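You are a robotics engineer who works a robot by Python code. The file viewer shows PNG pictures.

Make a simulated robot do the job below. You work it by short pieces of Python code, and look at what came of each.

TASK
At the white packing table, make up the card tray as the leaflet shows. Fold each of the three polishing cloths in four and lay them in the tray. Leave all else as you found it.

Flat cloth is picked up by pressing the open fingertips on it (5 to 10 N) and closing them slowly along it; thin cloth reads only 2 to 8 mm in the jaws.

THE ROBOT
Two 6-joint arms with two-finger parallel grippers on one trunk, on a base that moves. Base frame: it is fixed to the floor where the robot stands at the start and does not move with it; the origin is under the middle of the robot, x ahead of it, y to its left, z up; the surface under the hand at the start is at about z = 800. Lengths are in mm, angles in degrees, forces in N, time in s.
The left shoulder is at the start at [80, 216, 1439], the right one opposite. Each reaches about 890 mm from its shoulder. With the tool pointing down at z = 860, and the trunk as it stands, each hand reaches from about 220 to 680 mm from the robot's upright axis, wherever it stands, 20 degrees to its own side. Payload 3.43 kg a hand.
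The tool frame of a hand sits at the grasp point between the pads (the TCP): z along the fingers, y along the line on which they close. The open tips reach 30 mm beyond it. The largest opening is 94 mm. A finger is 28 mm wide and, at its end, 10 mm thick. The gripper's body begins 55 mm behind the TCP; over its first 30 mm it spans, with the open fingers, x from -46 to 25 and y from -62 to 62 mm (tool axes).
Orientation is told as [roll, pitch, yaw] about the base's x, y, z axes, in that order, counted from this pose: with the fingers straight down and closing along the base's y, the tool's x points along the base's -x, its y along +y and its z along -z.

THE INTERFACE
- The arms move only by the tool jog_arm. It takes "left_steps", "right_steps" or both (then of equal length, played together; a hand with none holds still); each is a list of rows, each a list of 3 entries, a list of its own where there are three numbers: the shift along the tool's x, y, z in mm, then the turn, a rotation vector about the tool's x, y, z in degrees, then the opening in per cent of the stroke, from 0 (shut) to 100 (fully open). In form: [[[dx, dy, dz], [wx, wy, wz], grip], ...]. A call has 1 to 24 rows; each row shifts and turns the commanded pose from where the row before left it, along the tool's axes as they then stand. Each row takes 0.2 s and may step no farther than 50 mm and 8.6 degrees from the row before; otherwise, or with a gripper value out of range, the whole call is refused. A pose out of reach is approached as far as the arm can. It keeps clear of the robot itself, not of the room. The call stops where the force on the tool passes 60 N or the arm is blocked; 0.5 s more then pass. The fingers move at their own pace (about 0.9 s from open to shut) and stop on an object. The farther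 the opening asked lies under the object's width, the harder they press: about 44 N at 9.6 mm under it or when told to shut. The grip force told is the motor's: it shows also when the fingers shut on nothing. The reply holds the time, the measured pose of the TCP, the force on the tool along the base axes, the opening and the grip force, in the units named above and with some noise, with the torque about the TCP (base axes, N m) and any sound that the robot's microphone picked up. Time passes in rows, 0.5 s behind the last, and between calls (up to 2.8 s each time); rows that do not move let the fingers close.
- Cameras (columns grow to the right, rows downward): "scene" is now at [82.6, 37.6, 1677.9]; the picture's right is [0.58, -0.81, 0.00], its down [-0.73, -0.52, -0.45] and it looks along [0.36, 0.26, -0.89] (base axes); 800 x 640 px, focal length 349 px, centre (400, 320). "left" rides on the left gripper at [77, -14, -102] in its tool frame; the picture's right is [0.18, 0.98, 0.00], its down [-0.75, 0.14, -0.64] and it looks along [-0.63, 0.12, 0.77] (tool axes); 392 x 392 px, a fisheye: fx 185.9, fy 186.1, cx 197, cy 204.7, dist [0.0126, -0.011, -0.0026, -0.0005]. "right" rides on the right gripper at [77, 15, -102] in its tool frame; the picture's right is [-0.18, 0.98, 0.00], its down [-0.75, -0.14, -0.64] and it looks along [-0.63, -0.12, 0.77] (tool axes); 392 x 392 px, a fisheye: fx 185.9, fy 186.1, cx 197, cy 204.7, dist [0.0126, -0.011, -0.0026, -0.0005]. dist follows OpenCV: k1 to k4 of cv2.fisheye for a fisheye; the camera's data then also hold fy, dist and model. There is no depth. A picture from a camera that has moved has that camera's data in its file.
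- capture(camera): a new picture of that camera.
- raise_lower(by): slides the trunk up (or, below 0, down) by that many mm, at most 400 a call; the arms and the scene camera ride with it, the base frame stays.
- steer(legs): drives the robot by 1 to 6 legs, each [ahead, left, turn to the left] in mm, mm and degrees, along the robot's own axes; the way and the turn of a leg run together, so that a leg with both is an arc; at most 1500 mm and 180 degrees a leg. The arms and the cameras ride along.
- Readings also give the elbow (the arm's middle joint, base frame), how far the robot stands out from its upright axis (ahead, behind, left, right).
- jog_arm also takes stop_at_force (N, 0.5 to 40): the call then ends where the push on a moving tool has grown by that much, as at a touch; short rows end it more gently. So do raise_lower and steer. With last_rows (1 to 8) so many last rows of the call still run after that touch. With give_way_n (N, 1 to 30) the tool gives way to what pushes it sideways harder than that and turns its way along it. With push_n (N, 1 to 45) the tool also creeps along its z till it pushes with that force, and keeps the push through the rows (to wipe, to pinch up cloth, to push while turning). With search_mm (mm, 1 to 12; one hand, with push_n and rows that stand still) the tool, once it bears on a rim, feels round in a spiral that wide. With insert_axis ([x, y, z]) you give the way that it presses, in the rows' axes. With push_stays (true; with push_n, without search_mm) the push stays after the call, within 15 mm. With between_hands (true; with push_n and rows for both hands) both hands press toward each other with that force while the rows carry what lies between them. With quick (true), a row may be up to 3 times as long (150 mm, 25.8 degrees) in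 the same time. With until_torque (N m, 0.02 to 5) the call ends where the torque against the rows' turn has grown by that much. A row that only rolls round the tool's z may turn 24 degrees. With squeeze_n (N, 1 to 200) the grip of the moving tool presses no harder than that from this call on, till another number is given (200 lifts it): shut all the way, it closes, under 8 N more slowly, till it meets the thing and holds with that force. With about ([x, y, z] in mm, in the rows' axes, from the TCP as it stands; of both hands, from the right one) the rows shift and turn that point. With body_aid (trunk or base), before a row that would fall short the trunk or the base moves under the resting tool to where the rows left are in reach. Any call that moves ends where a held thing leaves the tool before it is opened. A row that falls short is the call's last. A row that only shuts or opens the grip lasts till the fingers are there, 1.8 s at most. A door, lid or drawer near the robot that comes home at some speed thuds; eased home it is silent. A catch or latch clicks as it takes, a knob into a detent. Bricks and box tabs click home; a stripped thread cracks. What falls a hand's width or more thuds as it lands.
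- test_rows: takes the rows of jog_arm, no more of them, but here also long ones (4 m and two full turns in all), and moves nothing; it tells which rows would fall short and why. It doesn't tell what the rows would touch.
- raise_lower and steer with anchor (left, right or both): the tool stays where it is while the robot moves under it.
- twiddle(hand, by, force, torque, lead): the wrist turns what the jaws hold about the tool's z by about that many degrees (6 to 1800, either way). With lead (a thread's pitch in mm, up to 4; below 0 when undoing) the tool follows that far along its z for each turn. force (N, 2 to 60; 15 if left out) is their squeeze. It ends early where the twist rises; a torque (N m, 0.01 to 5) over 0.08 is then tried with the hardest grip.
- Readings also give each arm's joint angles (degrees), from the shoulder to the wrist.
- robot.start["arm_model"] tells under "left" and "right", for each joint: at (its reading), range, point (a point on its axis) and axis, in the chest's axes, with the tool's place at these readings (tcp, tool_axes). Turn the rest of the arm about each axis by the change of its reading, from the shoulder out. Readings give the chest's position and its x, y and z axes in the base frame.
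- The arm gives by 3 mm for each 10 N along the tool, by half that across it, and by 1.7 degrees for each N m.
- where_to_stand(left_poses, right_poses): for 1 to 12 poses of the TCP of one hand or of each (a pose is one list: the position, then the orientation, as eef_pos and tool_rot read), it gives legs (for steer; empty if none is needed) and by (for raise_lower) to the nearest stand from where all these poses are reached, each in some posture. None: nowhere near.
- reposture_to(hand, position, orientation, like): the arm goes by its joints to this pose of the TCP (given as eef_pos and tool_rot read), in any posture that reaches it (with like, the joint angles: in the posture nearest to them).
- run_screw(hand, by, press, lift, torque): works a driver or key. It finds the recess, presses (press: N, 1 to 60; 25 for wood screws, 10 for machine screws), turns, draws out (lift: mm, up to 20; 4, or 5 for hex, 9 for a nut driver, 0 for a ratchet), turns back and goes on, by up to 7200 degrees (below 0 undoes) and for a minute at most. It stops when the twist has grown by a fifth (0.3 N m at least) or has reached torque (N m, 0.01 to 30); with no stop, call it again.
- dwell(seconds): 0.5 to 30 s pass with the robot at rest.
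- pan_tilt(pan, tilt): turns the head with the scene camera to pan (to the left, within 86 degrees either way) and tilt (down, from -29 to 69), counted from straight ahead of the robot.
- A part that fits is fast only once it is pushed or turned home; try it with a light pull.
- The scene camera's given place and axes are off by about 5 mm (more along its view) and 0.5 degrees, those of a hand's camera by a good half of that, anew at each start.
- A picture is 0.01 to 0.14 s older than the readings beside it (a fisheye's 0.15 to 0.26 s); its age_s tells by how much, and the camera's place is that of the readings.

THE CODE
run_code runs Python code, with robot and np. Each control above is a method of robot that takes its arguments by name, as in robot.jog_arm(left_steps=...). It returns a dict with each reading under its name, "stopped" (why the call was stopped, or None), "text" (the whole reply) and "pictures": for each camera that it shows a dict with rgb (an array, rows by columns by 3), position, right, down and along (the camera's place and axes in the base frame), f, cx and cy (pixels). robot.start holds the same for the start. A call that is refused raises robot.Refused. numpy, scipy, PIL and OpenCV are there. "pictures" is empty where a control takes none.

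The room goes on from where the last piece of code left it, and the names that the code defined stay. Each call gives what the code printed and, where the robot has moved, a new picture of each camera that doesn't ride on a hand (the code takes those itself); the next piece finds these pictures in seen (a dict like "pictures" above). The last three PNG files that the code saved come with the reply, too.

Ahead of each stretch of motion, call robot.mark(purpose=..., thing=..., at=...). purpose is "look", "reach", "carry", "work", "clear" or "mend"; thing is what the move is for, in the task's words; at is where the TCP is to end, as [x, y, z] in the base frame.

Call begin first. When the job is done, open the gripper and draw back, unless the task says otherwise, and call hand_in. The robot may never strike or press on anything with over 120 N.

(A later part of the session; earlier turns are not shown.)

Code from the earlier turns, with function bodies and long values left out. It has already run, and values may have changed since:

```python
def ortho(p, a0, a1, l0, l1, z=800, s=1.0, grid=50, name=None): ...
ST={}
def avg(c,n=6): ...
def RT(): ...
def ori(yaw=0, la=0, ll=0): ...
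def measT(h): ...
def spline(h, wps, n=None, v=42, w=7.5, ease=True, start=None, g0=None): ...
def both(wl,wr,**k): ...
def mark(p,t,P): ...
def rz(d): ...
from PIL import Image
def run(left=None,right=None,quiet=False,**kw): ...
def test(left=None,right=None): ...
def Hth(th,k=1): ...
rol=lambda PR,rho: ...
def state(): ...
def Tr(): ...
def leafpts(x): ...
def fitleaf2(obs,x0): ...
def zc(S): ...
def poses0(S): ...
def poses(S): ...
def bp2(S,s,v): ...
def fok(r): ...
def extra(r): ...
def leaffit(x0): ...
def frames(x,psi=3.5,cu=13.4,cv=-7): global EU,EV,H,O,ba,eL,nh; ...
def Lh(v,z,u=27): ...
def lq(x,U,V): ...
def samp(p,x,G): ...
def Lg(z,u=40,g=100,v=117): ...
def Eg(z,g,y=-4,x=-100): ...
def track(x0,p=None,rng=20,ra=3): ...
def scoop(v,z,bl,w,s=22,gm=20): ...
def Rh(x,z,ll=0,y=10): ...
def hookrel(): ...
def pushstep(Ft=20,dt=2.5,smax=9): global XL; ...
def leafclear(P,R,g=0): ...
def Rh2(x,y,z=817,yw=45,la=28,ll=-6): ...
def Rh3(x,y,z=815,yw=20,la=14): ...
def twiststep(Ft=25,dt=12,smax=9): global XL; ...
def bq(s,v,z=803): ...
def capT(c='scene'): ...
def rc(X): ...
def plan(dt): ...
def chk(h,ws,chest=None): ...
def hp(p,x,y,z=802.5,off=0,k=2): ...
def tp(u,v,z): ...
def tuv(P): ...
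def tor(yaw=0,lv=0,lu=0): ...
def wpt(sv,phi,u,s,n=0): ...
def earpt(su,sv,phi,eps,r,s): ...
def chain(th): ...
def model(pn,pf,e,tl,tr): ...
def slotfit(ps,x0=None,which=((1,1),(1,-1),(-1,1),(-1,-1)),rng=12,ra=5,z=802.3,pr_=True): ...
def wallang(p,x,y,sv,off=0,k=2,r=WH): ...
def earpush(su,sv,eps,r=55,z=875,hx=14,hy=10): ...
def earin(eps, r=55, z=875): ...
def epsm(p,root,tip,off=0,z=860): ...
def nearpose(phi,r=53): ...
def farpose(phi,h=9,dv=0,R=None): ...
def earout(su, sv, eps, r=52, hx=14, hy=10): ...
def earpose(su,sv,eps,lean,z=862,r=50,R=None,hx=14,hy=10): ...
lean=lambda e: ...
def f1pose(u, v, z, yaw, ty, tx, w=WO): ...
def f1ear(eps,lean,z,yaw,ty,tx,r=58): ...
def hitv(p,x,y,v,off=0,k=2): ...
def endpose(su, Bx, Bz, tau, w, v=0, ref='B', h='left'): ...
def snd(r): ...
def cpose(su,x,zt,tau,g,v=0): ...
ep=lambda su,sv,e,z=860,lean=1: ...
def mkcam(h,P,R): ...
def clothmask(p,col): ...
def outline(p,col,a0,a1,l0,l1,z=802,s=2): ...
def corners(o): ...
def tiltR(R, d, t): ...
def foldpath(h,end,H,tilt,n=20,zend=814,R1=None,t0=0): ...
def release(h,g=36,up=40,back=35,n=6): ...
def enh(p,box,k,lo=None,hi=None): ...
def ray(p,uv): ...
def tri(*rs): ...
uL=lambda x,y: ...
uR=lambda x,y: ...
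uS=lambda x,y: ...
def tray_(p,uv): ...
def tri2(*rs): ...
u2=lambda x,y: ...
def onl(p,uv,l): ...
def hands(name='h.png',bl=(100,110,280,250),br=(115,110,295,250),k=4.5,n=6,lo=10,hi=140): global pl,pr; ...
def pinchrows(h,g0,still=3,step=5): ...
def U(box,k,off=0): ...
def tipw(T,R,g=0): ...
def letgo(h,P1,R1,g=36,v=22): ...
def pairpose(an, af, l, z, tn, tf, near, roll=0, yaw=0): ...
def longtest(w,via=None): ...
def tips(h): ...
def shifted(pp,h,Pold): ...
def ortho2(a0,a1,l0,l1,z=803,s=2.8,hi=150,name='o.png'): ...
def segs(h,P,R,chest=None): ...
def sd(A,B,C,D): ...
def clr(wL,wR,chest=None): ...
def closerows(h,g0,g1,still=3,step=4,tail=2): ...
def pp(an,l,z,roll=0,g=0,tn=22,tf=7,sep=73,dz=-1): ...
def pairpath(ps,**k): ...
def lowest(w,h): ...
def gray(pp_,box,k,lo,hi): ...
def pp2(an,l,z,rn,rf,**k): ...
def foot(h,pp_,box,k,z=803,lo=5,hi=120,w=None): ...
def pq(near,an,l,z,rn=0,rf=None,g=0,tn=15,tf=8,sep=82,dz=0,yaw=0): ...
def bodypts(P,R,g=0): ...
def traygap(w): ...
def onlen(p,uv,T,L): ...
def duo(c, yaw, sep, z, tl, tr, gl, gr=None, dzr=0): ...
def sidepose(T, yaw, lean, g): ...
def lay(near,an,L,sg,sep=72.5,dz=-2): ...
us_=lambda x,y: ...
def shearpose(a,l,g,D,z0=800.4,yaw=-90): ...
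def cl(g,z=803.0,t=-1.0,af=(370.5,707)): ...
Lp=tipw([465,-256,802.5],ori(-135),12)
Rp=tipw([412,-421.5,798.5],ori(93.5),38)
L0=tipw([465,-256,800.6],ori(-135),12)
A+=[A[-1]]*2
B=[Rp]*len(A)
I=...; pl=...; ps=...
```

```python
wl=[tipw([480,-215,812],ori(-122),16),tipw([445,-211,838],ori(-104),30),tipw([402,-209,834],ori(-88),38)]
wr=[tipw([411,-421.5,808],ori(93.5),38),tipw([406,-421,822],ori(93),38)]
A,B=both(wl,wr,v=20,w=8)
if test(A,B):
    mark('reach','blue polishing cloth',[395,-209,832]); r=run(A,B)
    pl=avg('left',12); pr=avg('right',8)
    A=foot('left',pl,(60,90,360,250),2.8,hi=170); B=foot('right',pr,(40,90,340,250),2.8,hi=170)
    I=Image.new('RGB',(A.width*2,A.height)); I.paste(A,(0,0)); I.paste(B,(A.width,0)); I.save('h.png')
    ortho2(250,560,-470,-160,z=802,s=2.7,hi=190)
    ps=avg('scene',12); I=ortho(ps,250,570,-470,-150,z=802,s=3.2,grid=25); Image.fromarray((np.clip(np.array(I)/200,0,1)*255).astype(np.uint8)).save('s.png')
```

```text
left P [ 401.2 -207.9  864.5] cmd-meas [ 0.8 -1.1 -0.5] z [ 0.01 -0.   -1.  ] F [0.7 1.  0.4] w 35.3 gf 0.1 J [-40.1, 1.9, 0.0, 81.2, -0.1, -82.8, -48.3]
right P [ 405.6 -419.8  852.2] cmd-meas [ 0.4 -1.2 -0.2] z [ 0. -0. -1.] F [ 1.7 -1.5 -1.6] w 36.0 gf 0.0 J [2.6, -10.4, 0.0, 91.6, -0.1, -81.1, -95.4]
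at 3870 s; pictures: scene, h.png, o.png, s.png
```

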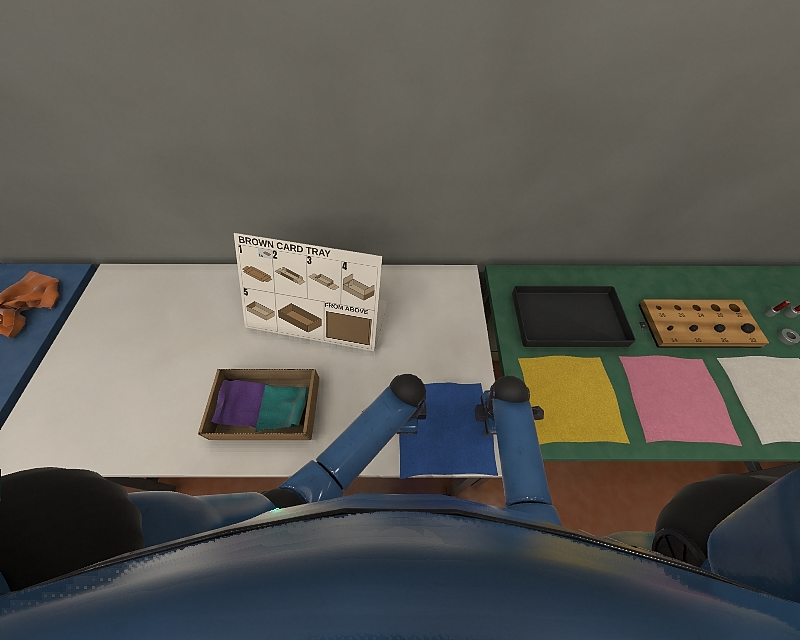

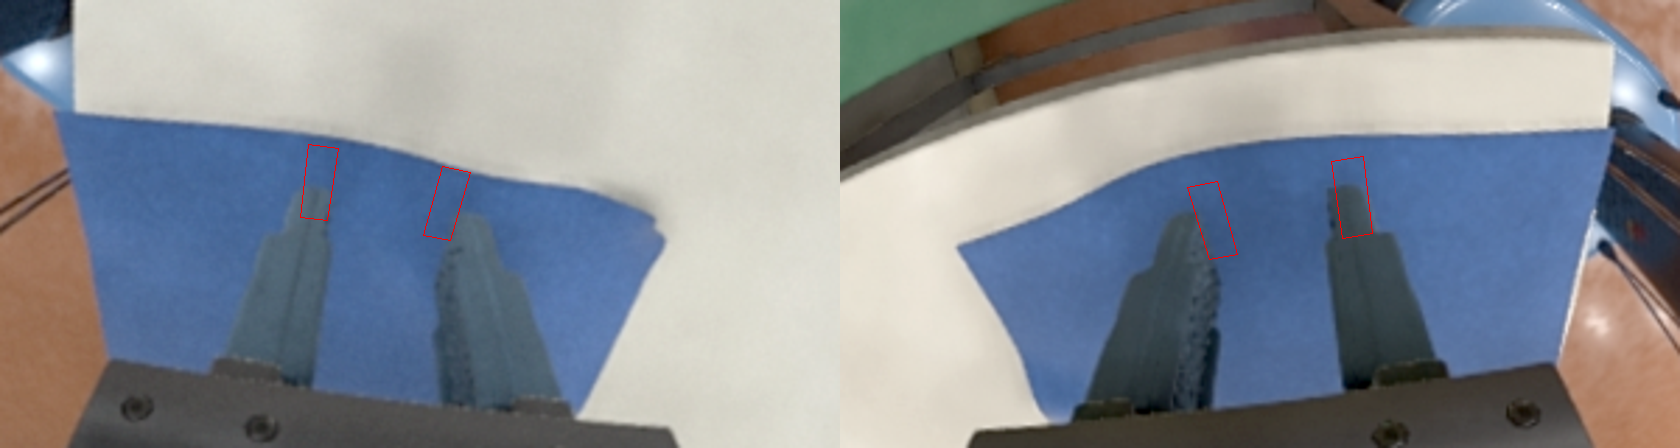

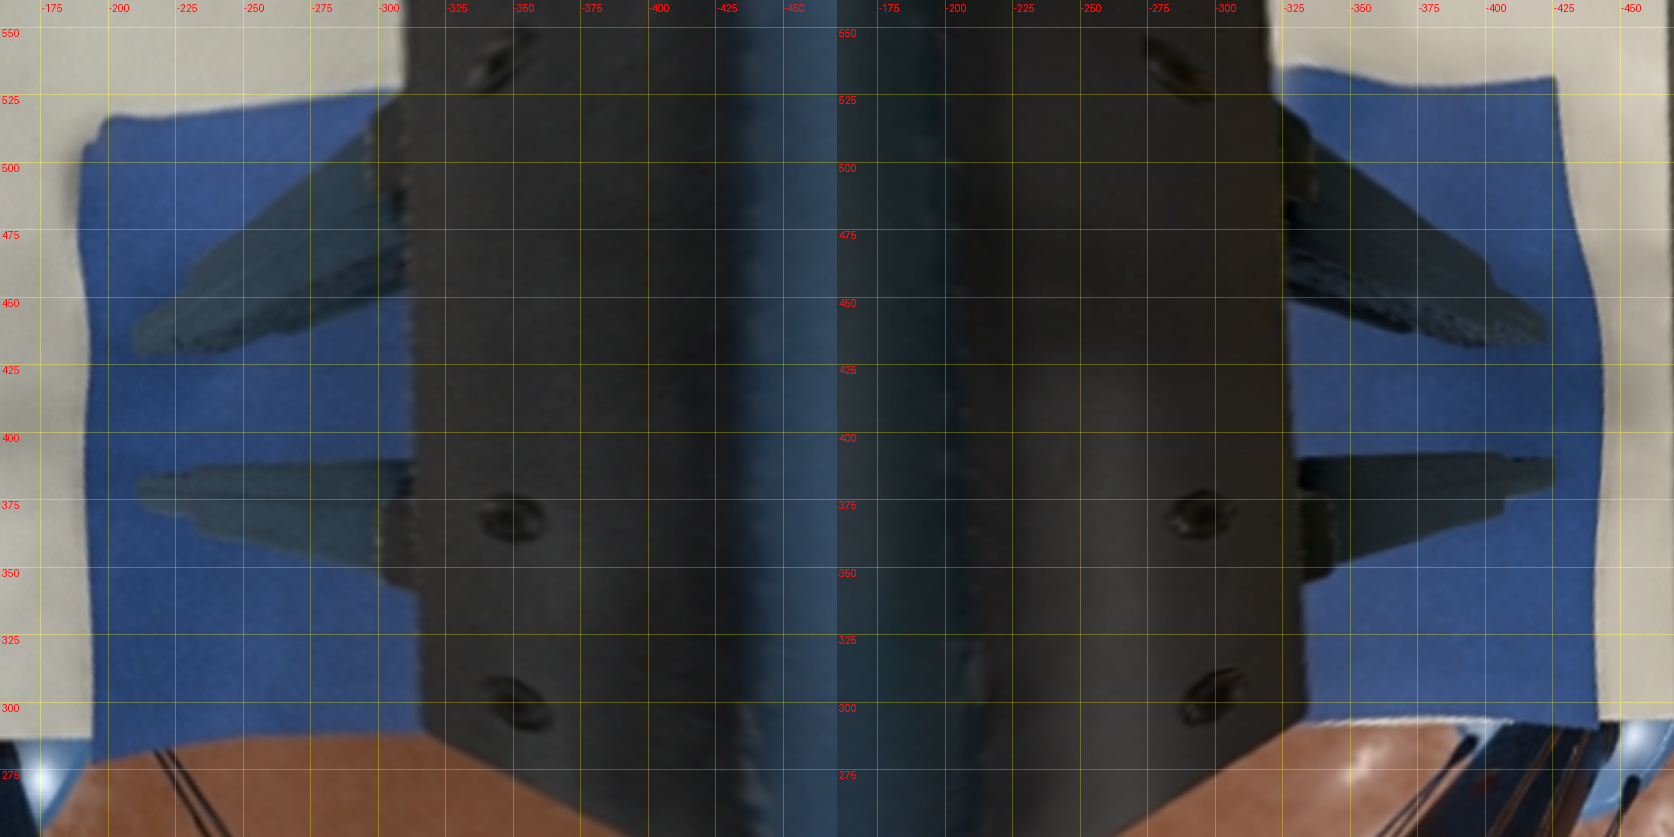

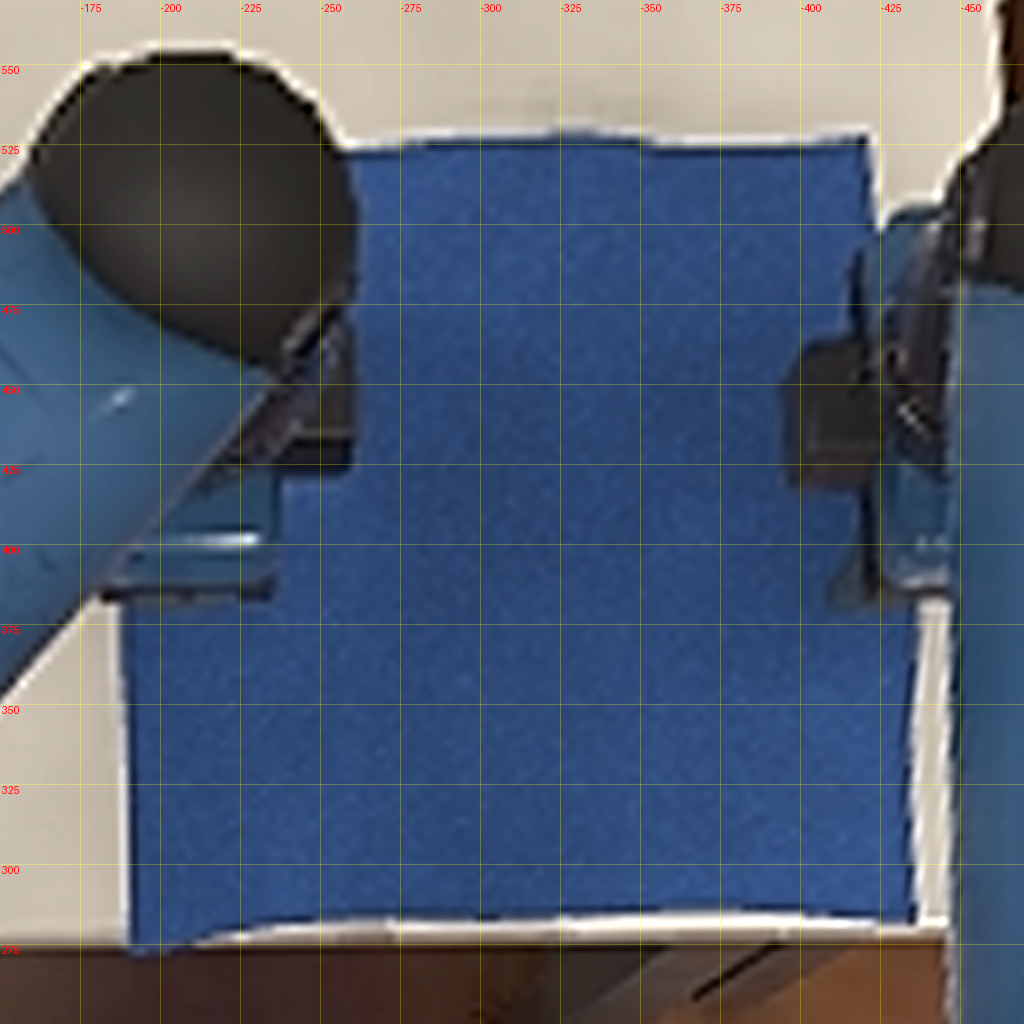

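```python
Lp=tipw([396.5,-211.5,803.5],ori(-87.5),38); Rp=tipw([405.5,-421.5,803],ori(92.5),38)
A,B=both([(Lp[0]+[0.5,0,10],Lp[1],38),Lp],[Rp],v=14)
if test(A,B):
    r=run(A,B)
    mark('work','blue polishing cloth',Lp[0]); r=run(pinchrows('left',38),pinchrows('right',38),push_n=8)
    pl=avg('left',8); pr=avg('right',8)
    A=gray(pl,(150,125,245,210),9,5,170); B=gray(pr,(150,115,245,200),9,5,170)
    I=Image.new('RGB',(A.width*2,A.height)); I.paste(A,(0,0)); I.paste(B,(A.width,0)); I.save('h.png')
    ortho2(250,560,-470,-160,z=802,s=2.7,hi=190); print(tips('left'),tips('right'))
```

```text
left P [ 396.1 -210.3  833.9] cmd-meas [ 0.4 -1.2 -0.4] z [ 0.01 -0.   -1.  ] F [1.  1.6 1.2] w 35.3 gf 0.0 J [-40.9, 3.0, 0.0, 74.2, -0.1, -76.9, -47.0]
right P [ 405.5 -419.9  833. ] cmd-meas [ 0.  -1.6  0. ] z [ 0. -0. -1.] F [ 1.6 -0.9  0. ] w 36.0 gf 0.1 J [2.6, -9.5, 0.0, 87.2, -0.1, -77.7, -94.9]
left P [ 396.5 -211.   831.7] cmd-meas [-0.2 -0.2 -2.2] z [ 0.01 -0.   -1.  ] F [1.6 1.2 7.2] w 0.0 gf 34.0 J [-41.0, 3.3, 0.0, 73.3, -0.1, -76.2, -46.9]
right P [ 406.3 -419.9  831.6] cmd-meas [-0.1 -0.2 -2.9] z [ 0.  0. -1.] F [0.8 1.5 9.7] w 2.4 gf 44.1 J [2.8, -9.2, 0.0, 86.6, 0.1, -77.4, -95.1]
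[ 396.57516533 -211.3334421   799.54296814] [ 406.14190378 -420.13212213  798.69      ]
at 3878 s; pictures: scene, h.png, o.png
```

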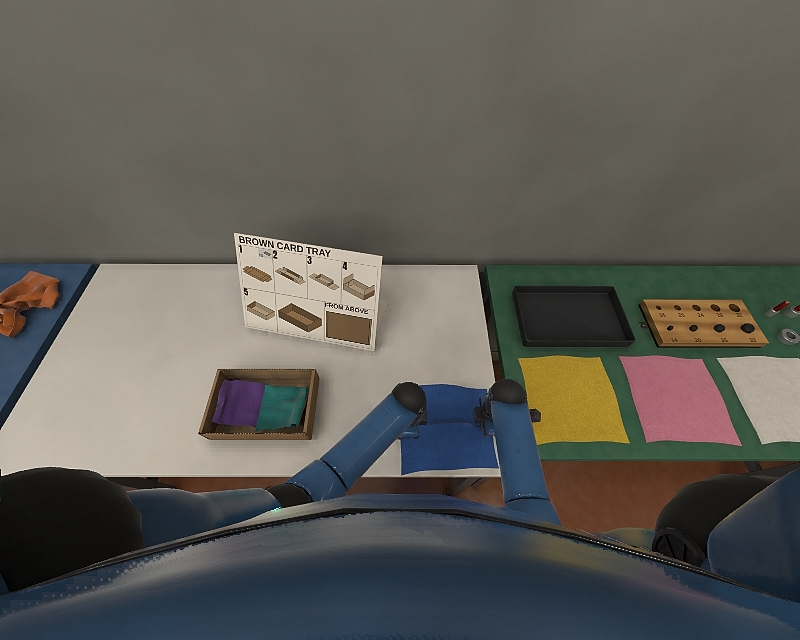

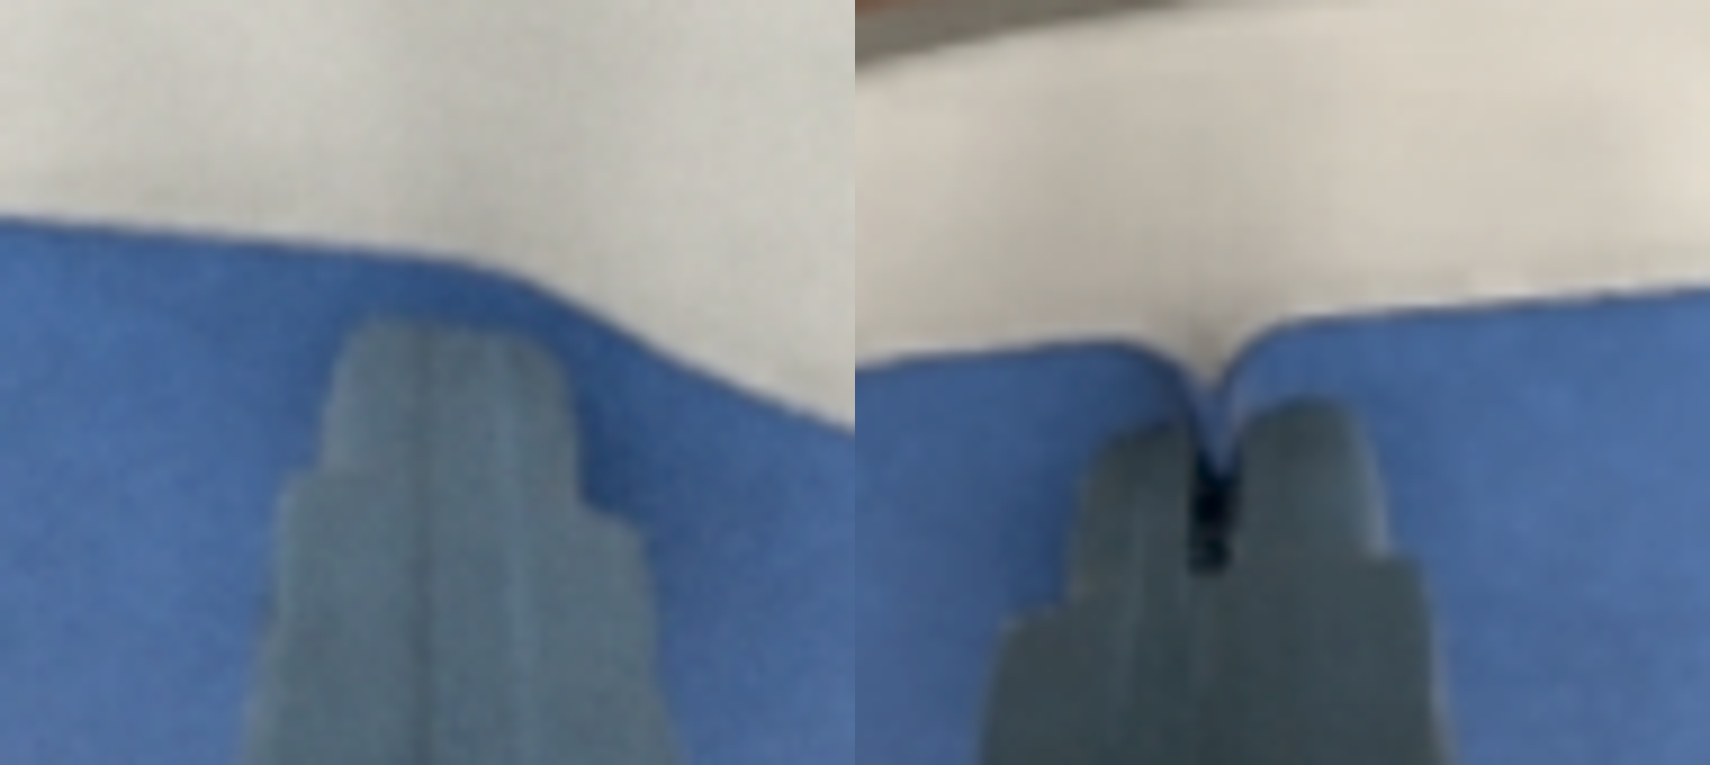

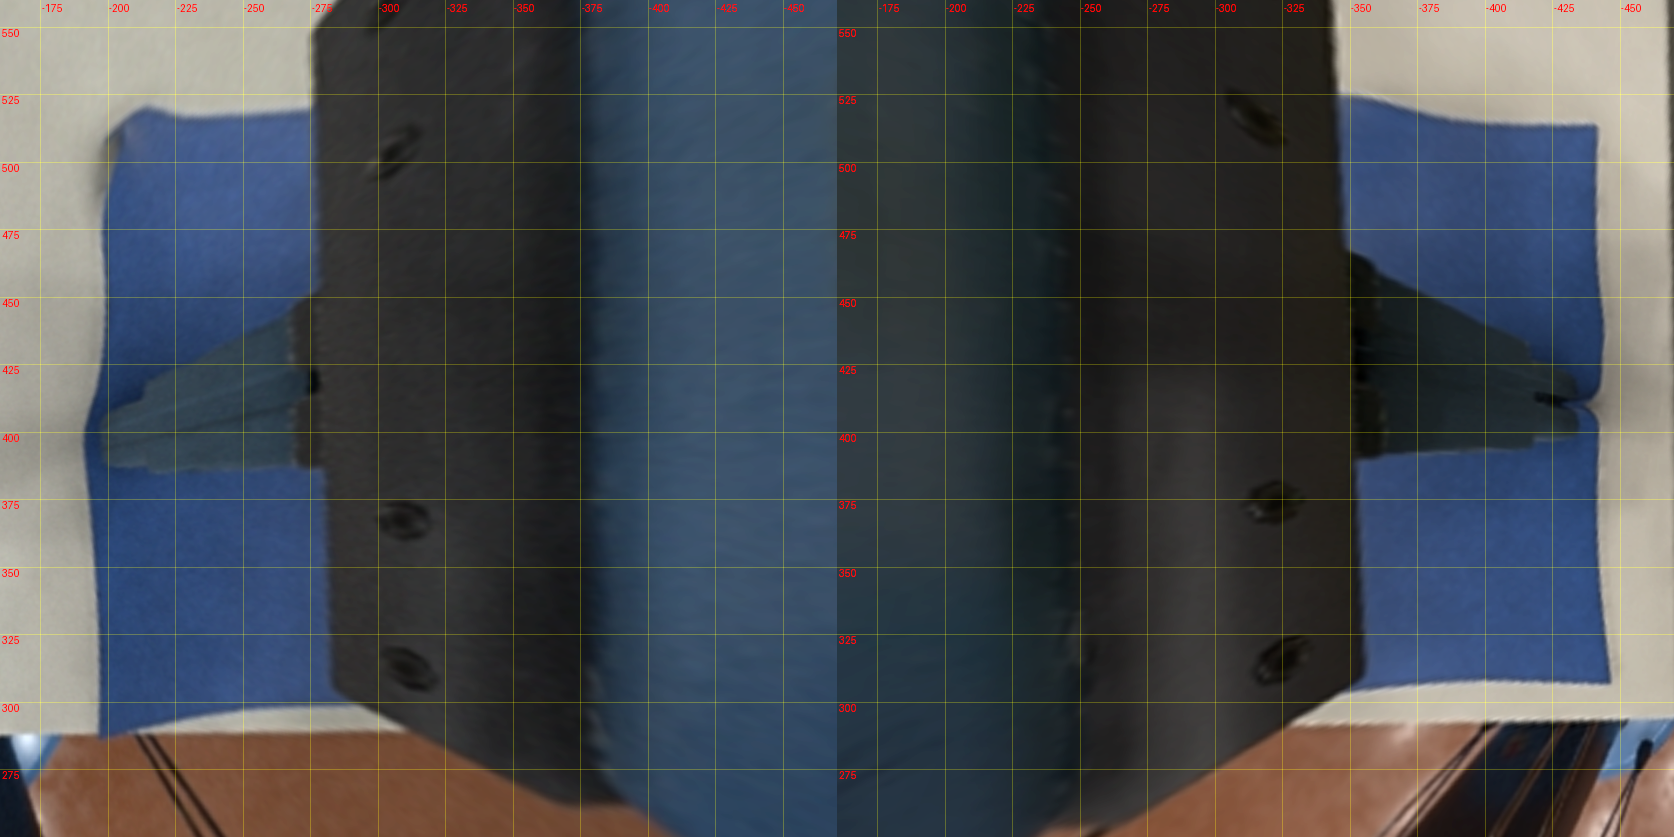

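```python
A=spline('left',[tipw([398,-212,809],ori(-87.5,-0.3),10),tipw([402,-213,816],ori(-87.5,-0.5),40)],v=6)+[tipw([402,-213,816],ori(-87.5,-0.5),40)]*1
mark('mend','blue polishing cloth',[403,-213,832]); r=run(A)
print(measT('left')[1].round(4))
pl=avg('left',8); foot('left',pl,(60,90,360,250),5,hi=170).save('h.png')
ortho(pl,250,560,-320,-160,z=802,s=3.2,grid=25,name='o.png')
ps=avg('scene',12); I=ortho(ps,250,570,-470,-150,z=802,s=3.2,grid=25); Image.fromarray((np.clip(np.array(I)/200,0,1)*255).astype(np.uint8)).save('s.png')
```

```text
left P [ 401.7 -212.1  844.4] cmd-meas [ 0.6 -0.9  1.6] z [-0.01  0.   -1.  ] F [1.8 2.8 0.2] w 38.1 gf 0.0 J [-40.3, 4.1, 0.0, 74.9, 0.4, -79.6, -47.7]
[[-0.0436  0.9989 -0.014 ]
 [ 0.999   0.0436  0.0011]
 [ 0.0017 -0.014  -0.9999]]
at 3879 s; pictures: scene, h.png, o.png, s.png
```

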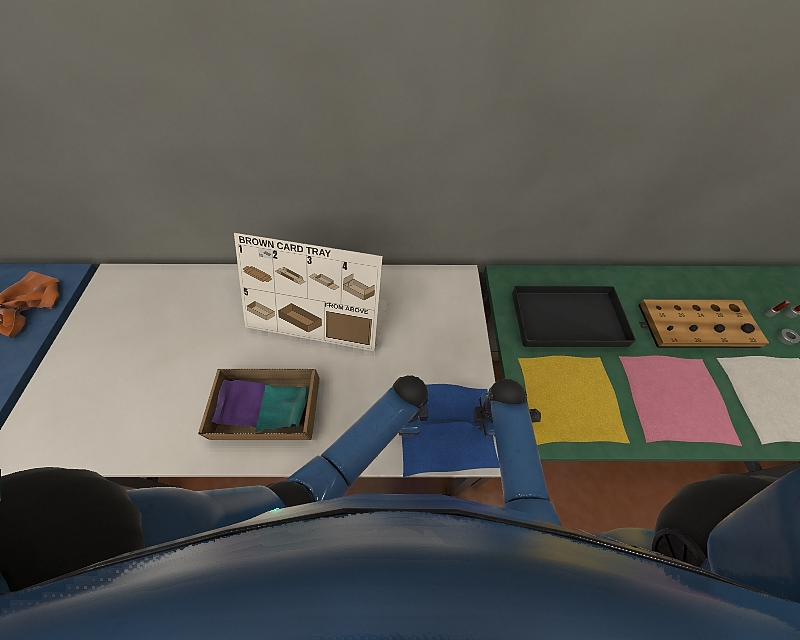

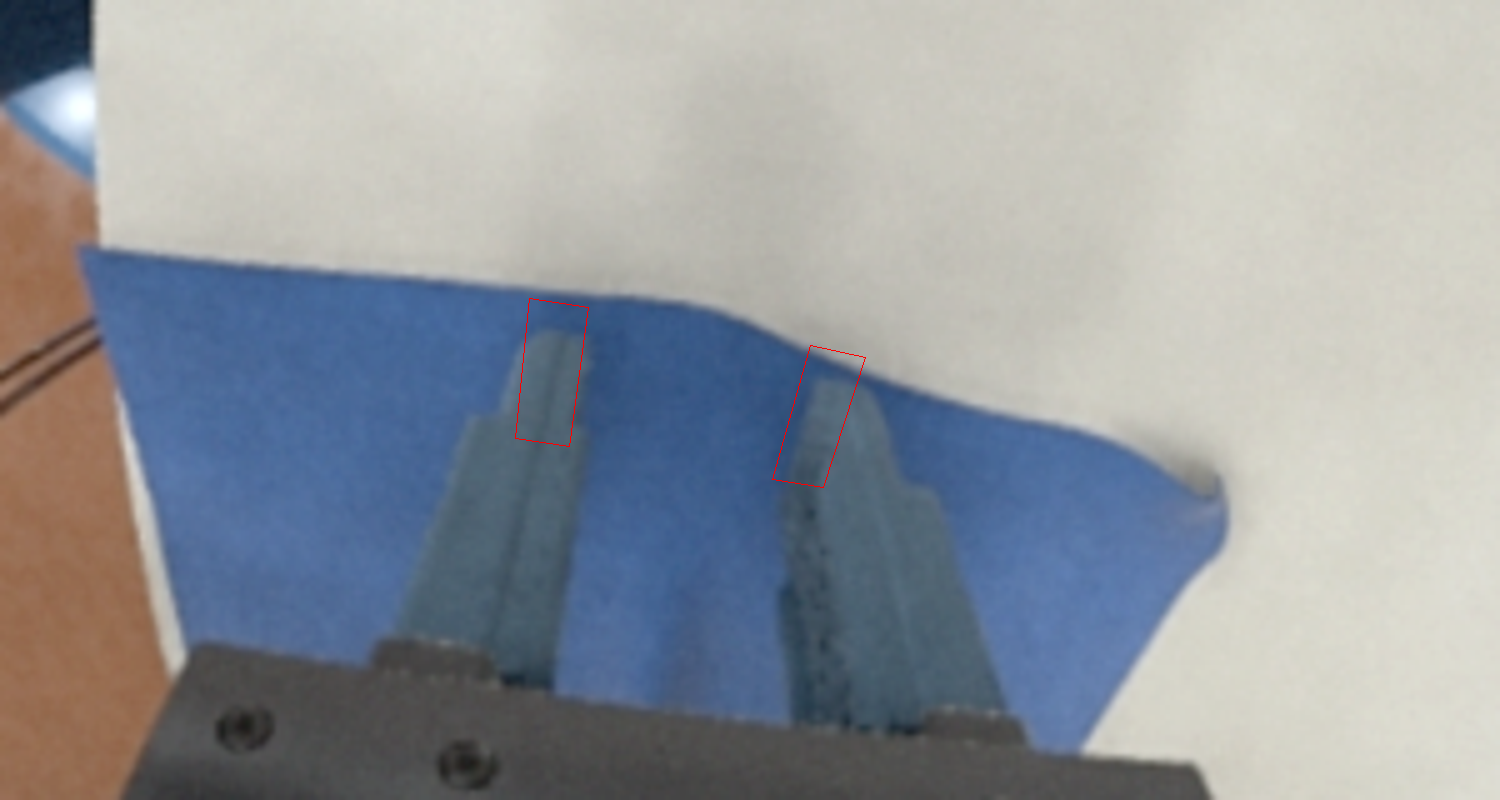

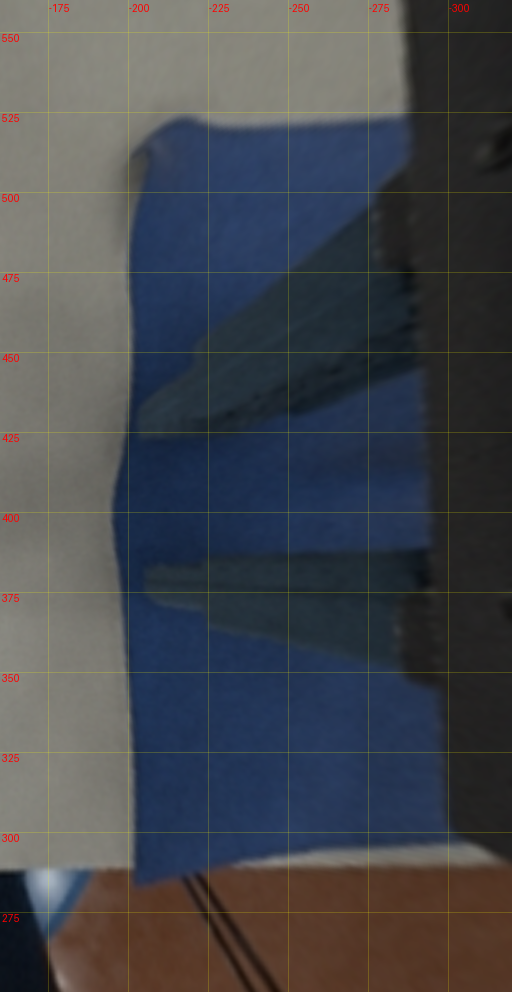

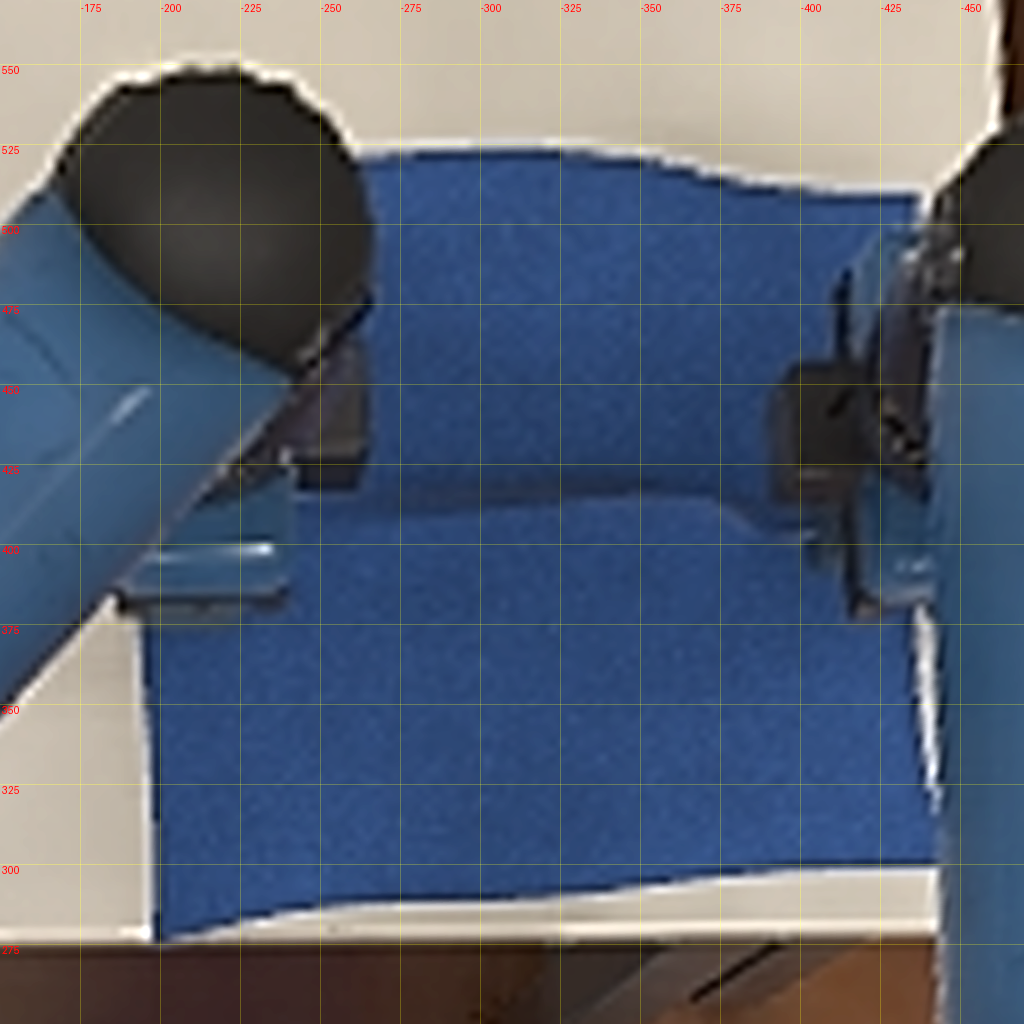

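```python
Lp=tipw([403,-219,802.5],ori(-88.5,-0.4),40)
A=spline('left',[(Lp[0]+[0,0,6],Lp[1],40),Lp],v=7)+[Lp]
r=run(A); zt=np.degrees(measT('left')[1][0,2]); print('tilt',zt)
if abs(zt)<0.45:
    r=run(closerows('left',40,0,still=3,step=4,tail=3),push_n=10)
    print('tilt',np.degrees(measT('left')[1][0,2]))
    pl=avg('left',8); gray(pl,(150,125,245,210),9,5,170).save('h.png')
    ortho(pl,250,560,-320,-160,z=802,s=3.2,grid=25,name='o.png'); print(tips('left'),tips('right'))
```

```text
left P [ 403.3 -218.3  832. ] cmd-meas [-0.1 -0.7  0.5] z [-0.01  0.   -1.  ] F [0.6 1.3 3.6] w 38.1 gf 0.2 J [-40.9, 5.7, 0.0, 70.5, 0.3, -76.8, -47.9]
tilt -0.6026914149718472
at 3881 s; pictures: scene
```

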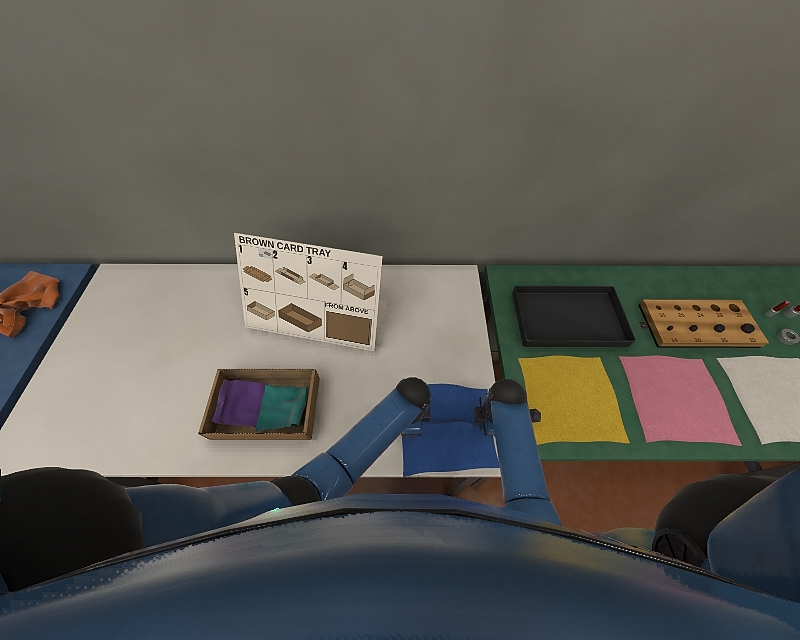

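```python
Lp=tipw([403,-219,801.8],ori(-88.5,0.2),40)
A=[Lp]*3+[(Lp[0],Lp[1],float(g)) for g in (36,32,28,24,20,16,12,8,4,0,0,0,0)]
r=run(A,push_n=10)
print('tilt',np.degrees(measT('left')[1][0,2]))
pl=avg('left',8); gray(pl,(150,125,245,210),9,5,170).save('h.png')
ortho(pl,250,560,-320,-160,z=802,s=3.2,grid=25,name='o.png'); print(tips('left'),tips('right'))
```

```text
left P [ 403.5 -219.1  831.6] cmd-meas [-0.3 -0.2 -3. ] z [-0.  0. -1.] F [2.  1.2 9.9] w 2.4 gf 43.5 J [-41.2, 5.6, 0.0, 70.6, -0.2, -76.3, -47.7]
tilt -0.005235379029641842
[ 403.1921551  -219.17363431  798.63082223] [ 406.14190378 -420.13212213  798.69      ]
at 3888 s; pictures: scene, h.png, o.png
```

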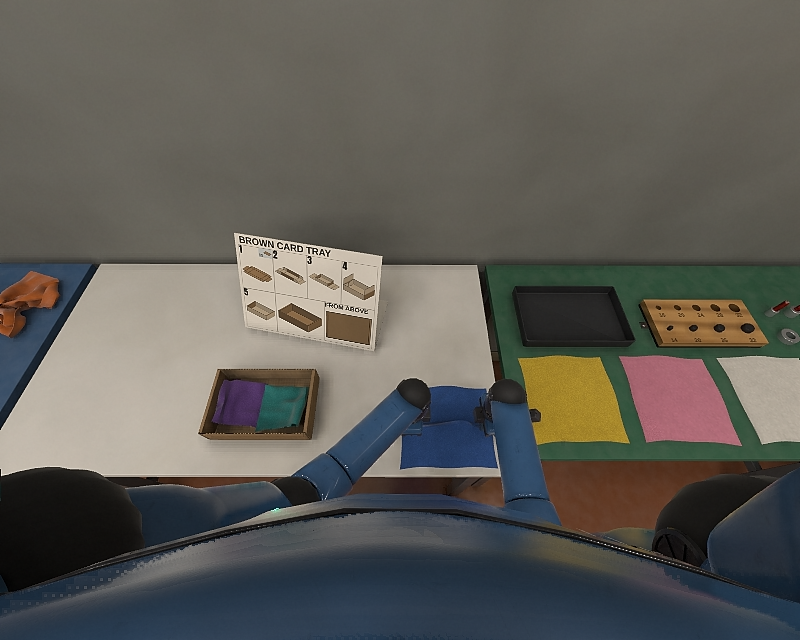

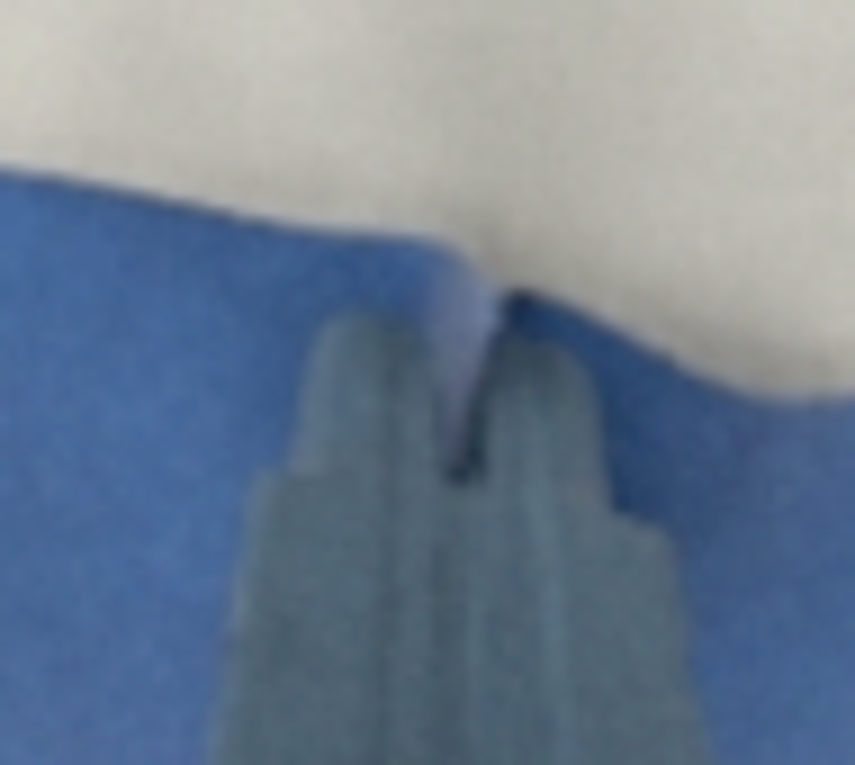

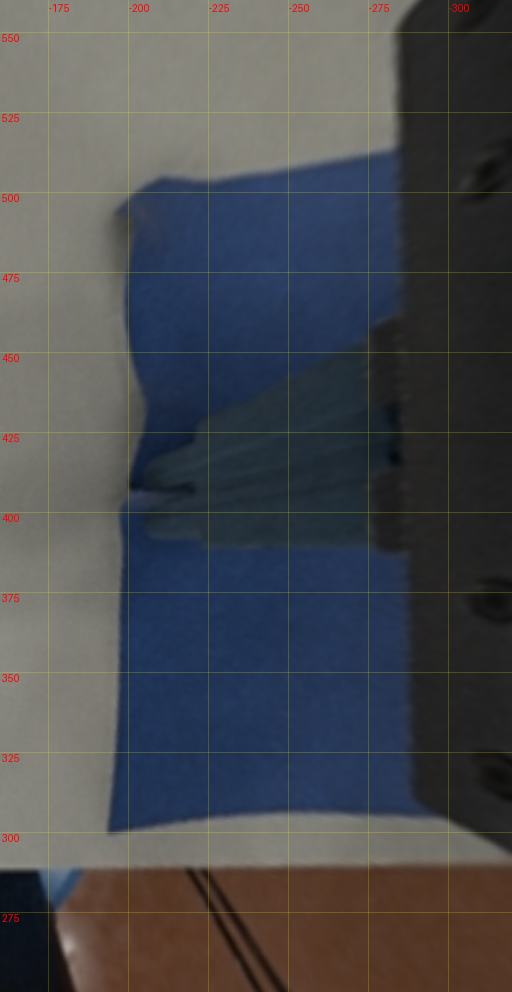

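```python
def sp(a,lc,z,la=0,sep=205,g=0,yaw=0):
    Y=rz(yaw); e=Y@np.array([0,1,0.]); c=np.array([a,lc,z],float)
    return tipw(c+e*sep/2,Y@ori(-90,la),g),tipw(c-e*sep/2,Y@ori(90,la),g)
WP=[sp(405,-319.5,815,0,203,yaw=1),sp(410,-312,870,0,205,yaw=0.5),sp(430,-280,922,0,205),sp(462,-225,938,0,205)]
A,B=pairpath(WP,v=22)
if test(A,B):
    mark('work','blue polishing cloth',WP[-1][0][0]); r=run(A,B)
    hands('h.png',bl=(110,70,290,240),br=(110,60,290,230),k=4.6,lo=5,hi=190)
    ps=avg('scene',8); enh(ps,(330,330,500,470),7,5,220).save('s.png')
```

```text
left P [ 462.2 -122.1  966.9] cmd-meas [-0.2 -0.4  1.1] z [-0.  0. -1.] F [1.3 0.9 0.3] w 2.4 gf 44.1 J [-23.6, 2.1, 0.0, 99.5, -0.1, -101.8, -66.9]
right P [ 462.1 -326.9  966.9] cmd-meas [-0.1 -0.6  1.1] z [-0.  0. -1.] F [ 0.2 -1.5 -0.3] w 2.4 gf 43.5 J [-13.2, -1.5, 0.0, 103.6, 0.1, -102.1, -76.3]
at 3892 s; pictures: scene, h.png, s.png
```

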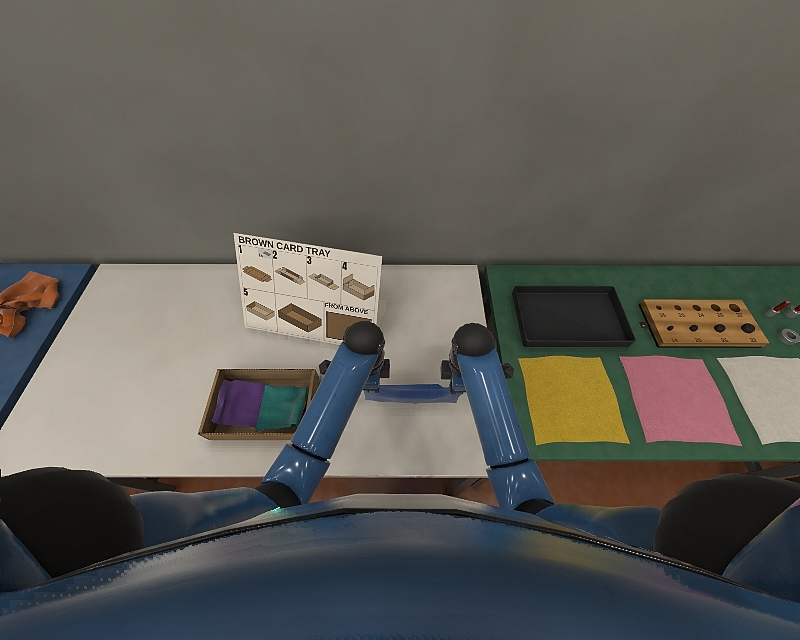

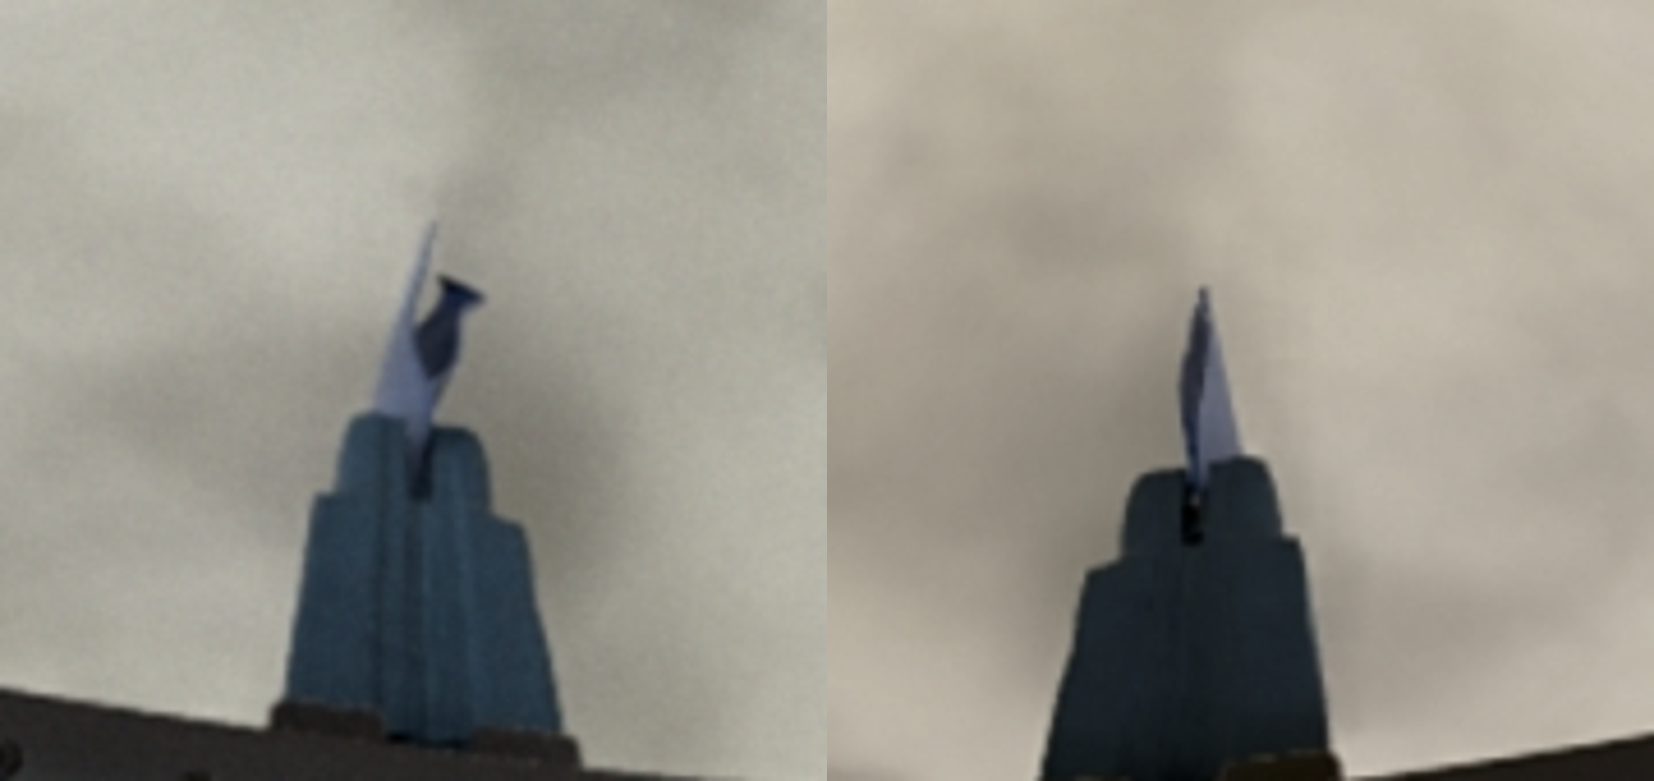

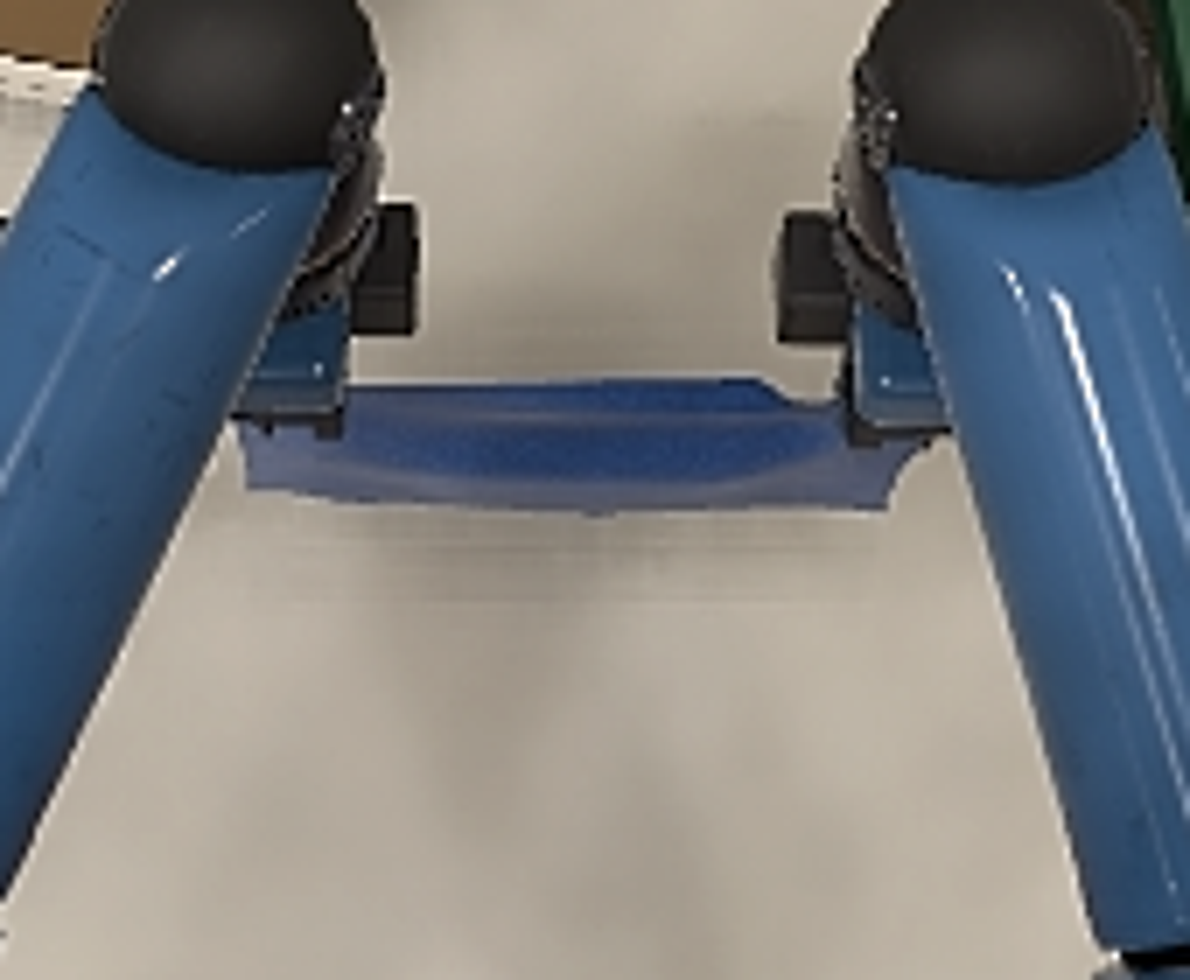

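```python
lc=-203
WP=[sp(400,-212,934,3),sp(335,lc,928,7),sp(326,lc,917,6),sp(358,lc,904,3),sp(397,lc,880,-2),sp(432,lc,844,-8),sp(456,lc,820.5,-12),sp(468,lc,810,-14)]
A,B=pairpath(WP,v=22,w=6); print(len(A))
if test(A,B):
    mark('work','blue polishing cloth',WP[-1][0][0]); r=run(A,B)
    hands('h.png',bl=(70,80,300,240),br=(100,70,330,230),k=3.7,lo=5,hi=190)
    ortho2(320,520,-350,-60,z=803,s=2.9,hi=190)
    ps=avg('scene',12); I=ortho(ps,310,530,-360,-50,z=803,s=3.2,grid=25); Image.fromarray((np.clip(np.array(I)/200,0,1)*255).astype(np.uint8)).save('s.png')
```

```text
17
left P [475.7 -99.8 837.6] cmd-meas [-0.5 -0.7  1.5] z [-0.25 -0.   -0.97] F [1.5 0.9 0.6] w 2.4 gf 43.8 J [-17.3, 14.6, 0.0, 58.5, 4.2, -86.7, -73.8]
right P [ 475.3 -305.8  838. ] cmd-meas [-0.   0.3  1.1] z [-0.24 -0.   -0.97] F [ 0.2 -0.2 -0.2] w 2.4 gf 43.6 J [-14.1, 12.7, 0.0, 61.4, 3.4, -87.5, -75.7]
at 3895 s; pictures: scene, h.png, o.png, s.png
```

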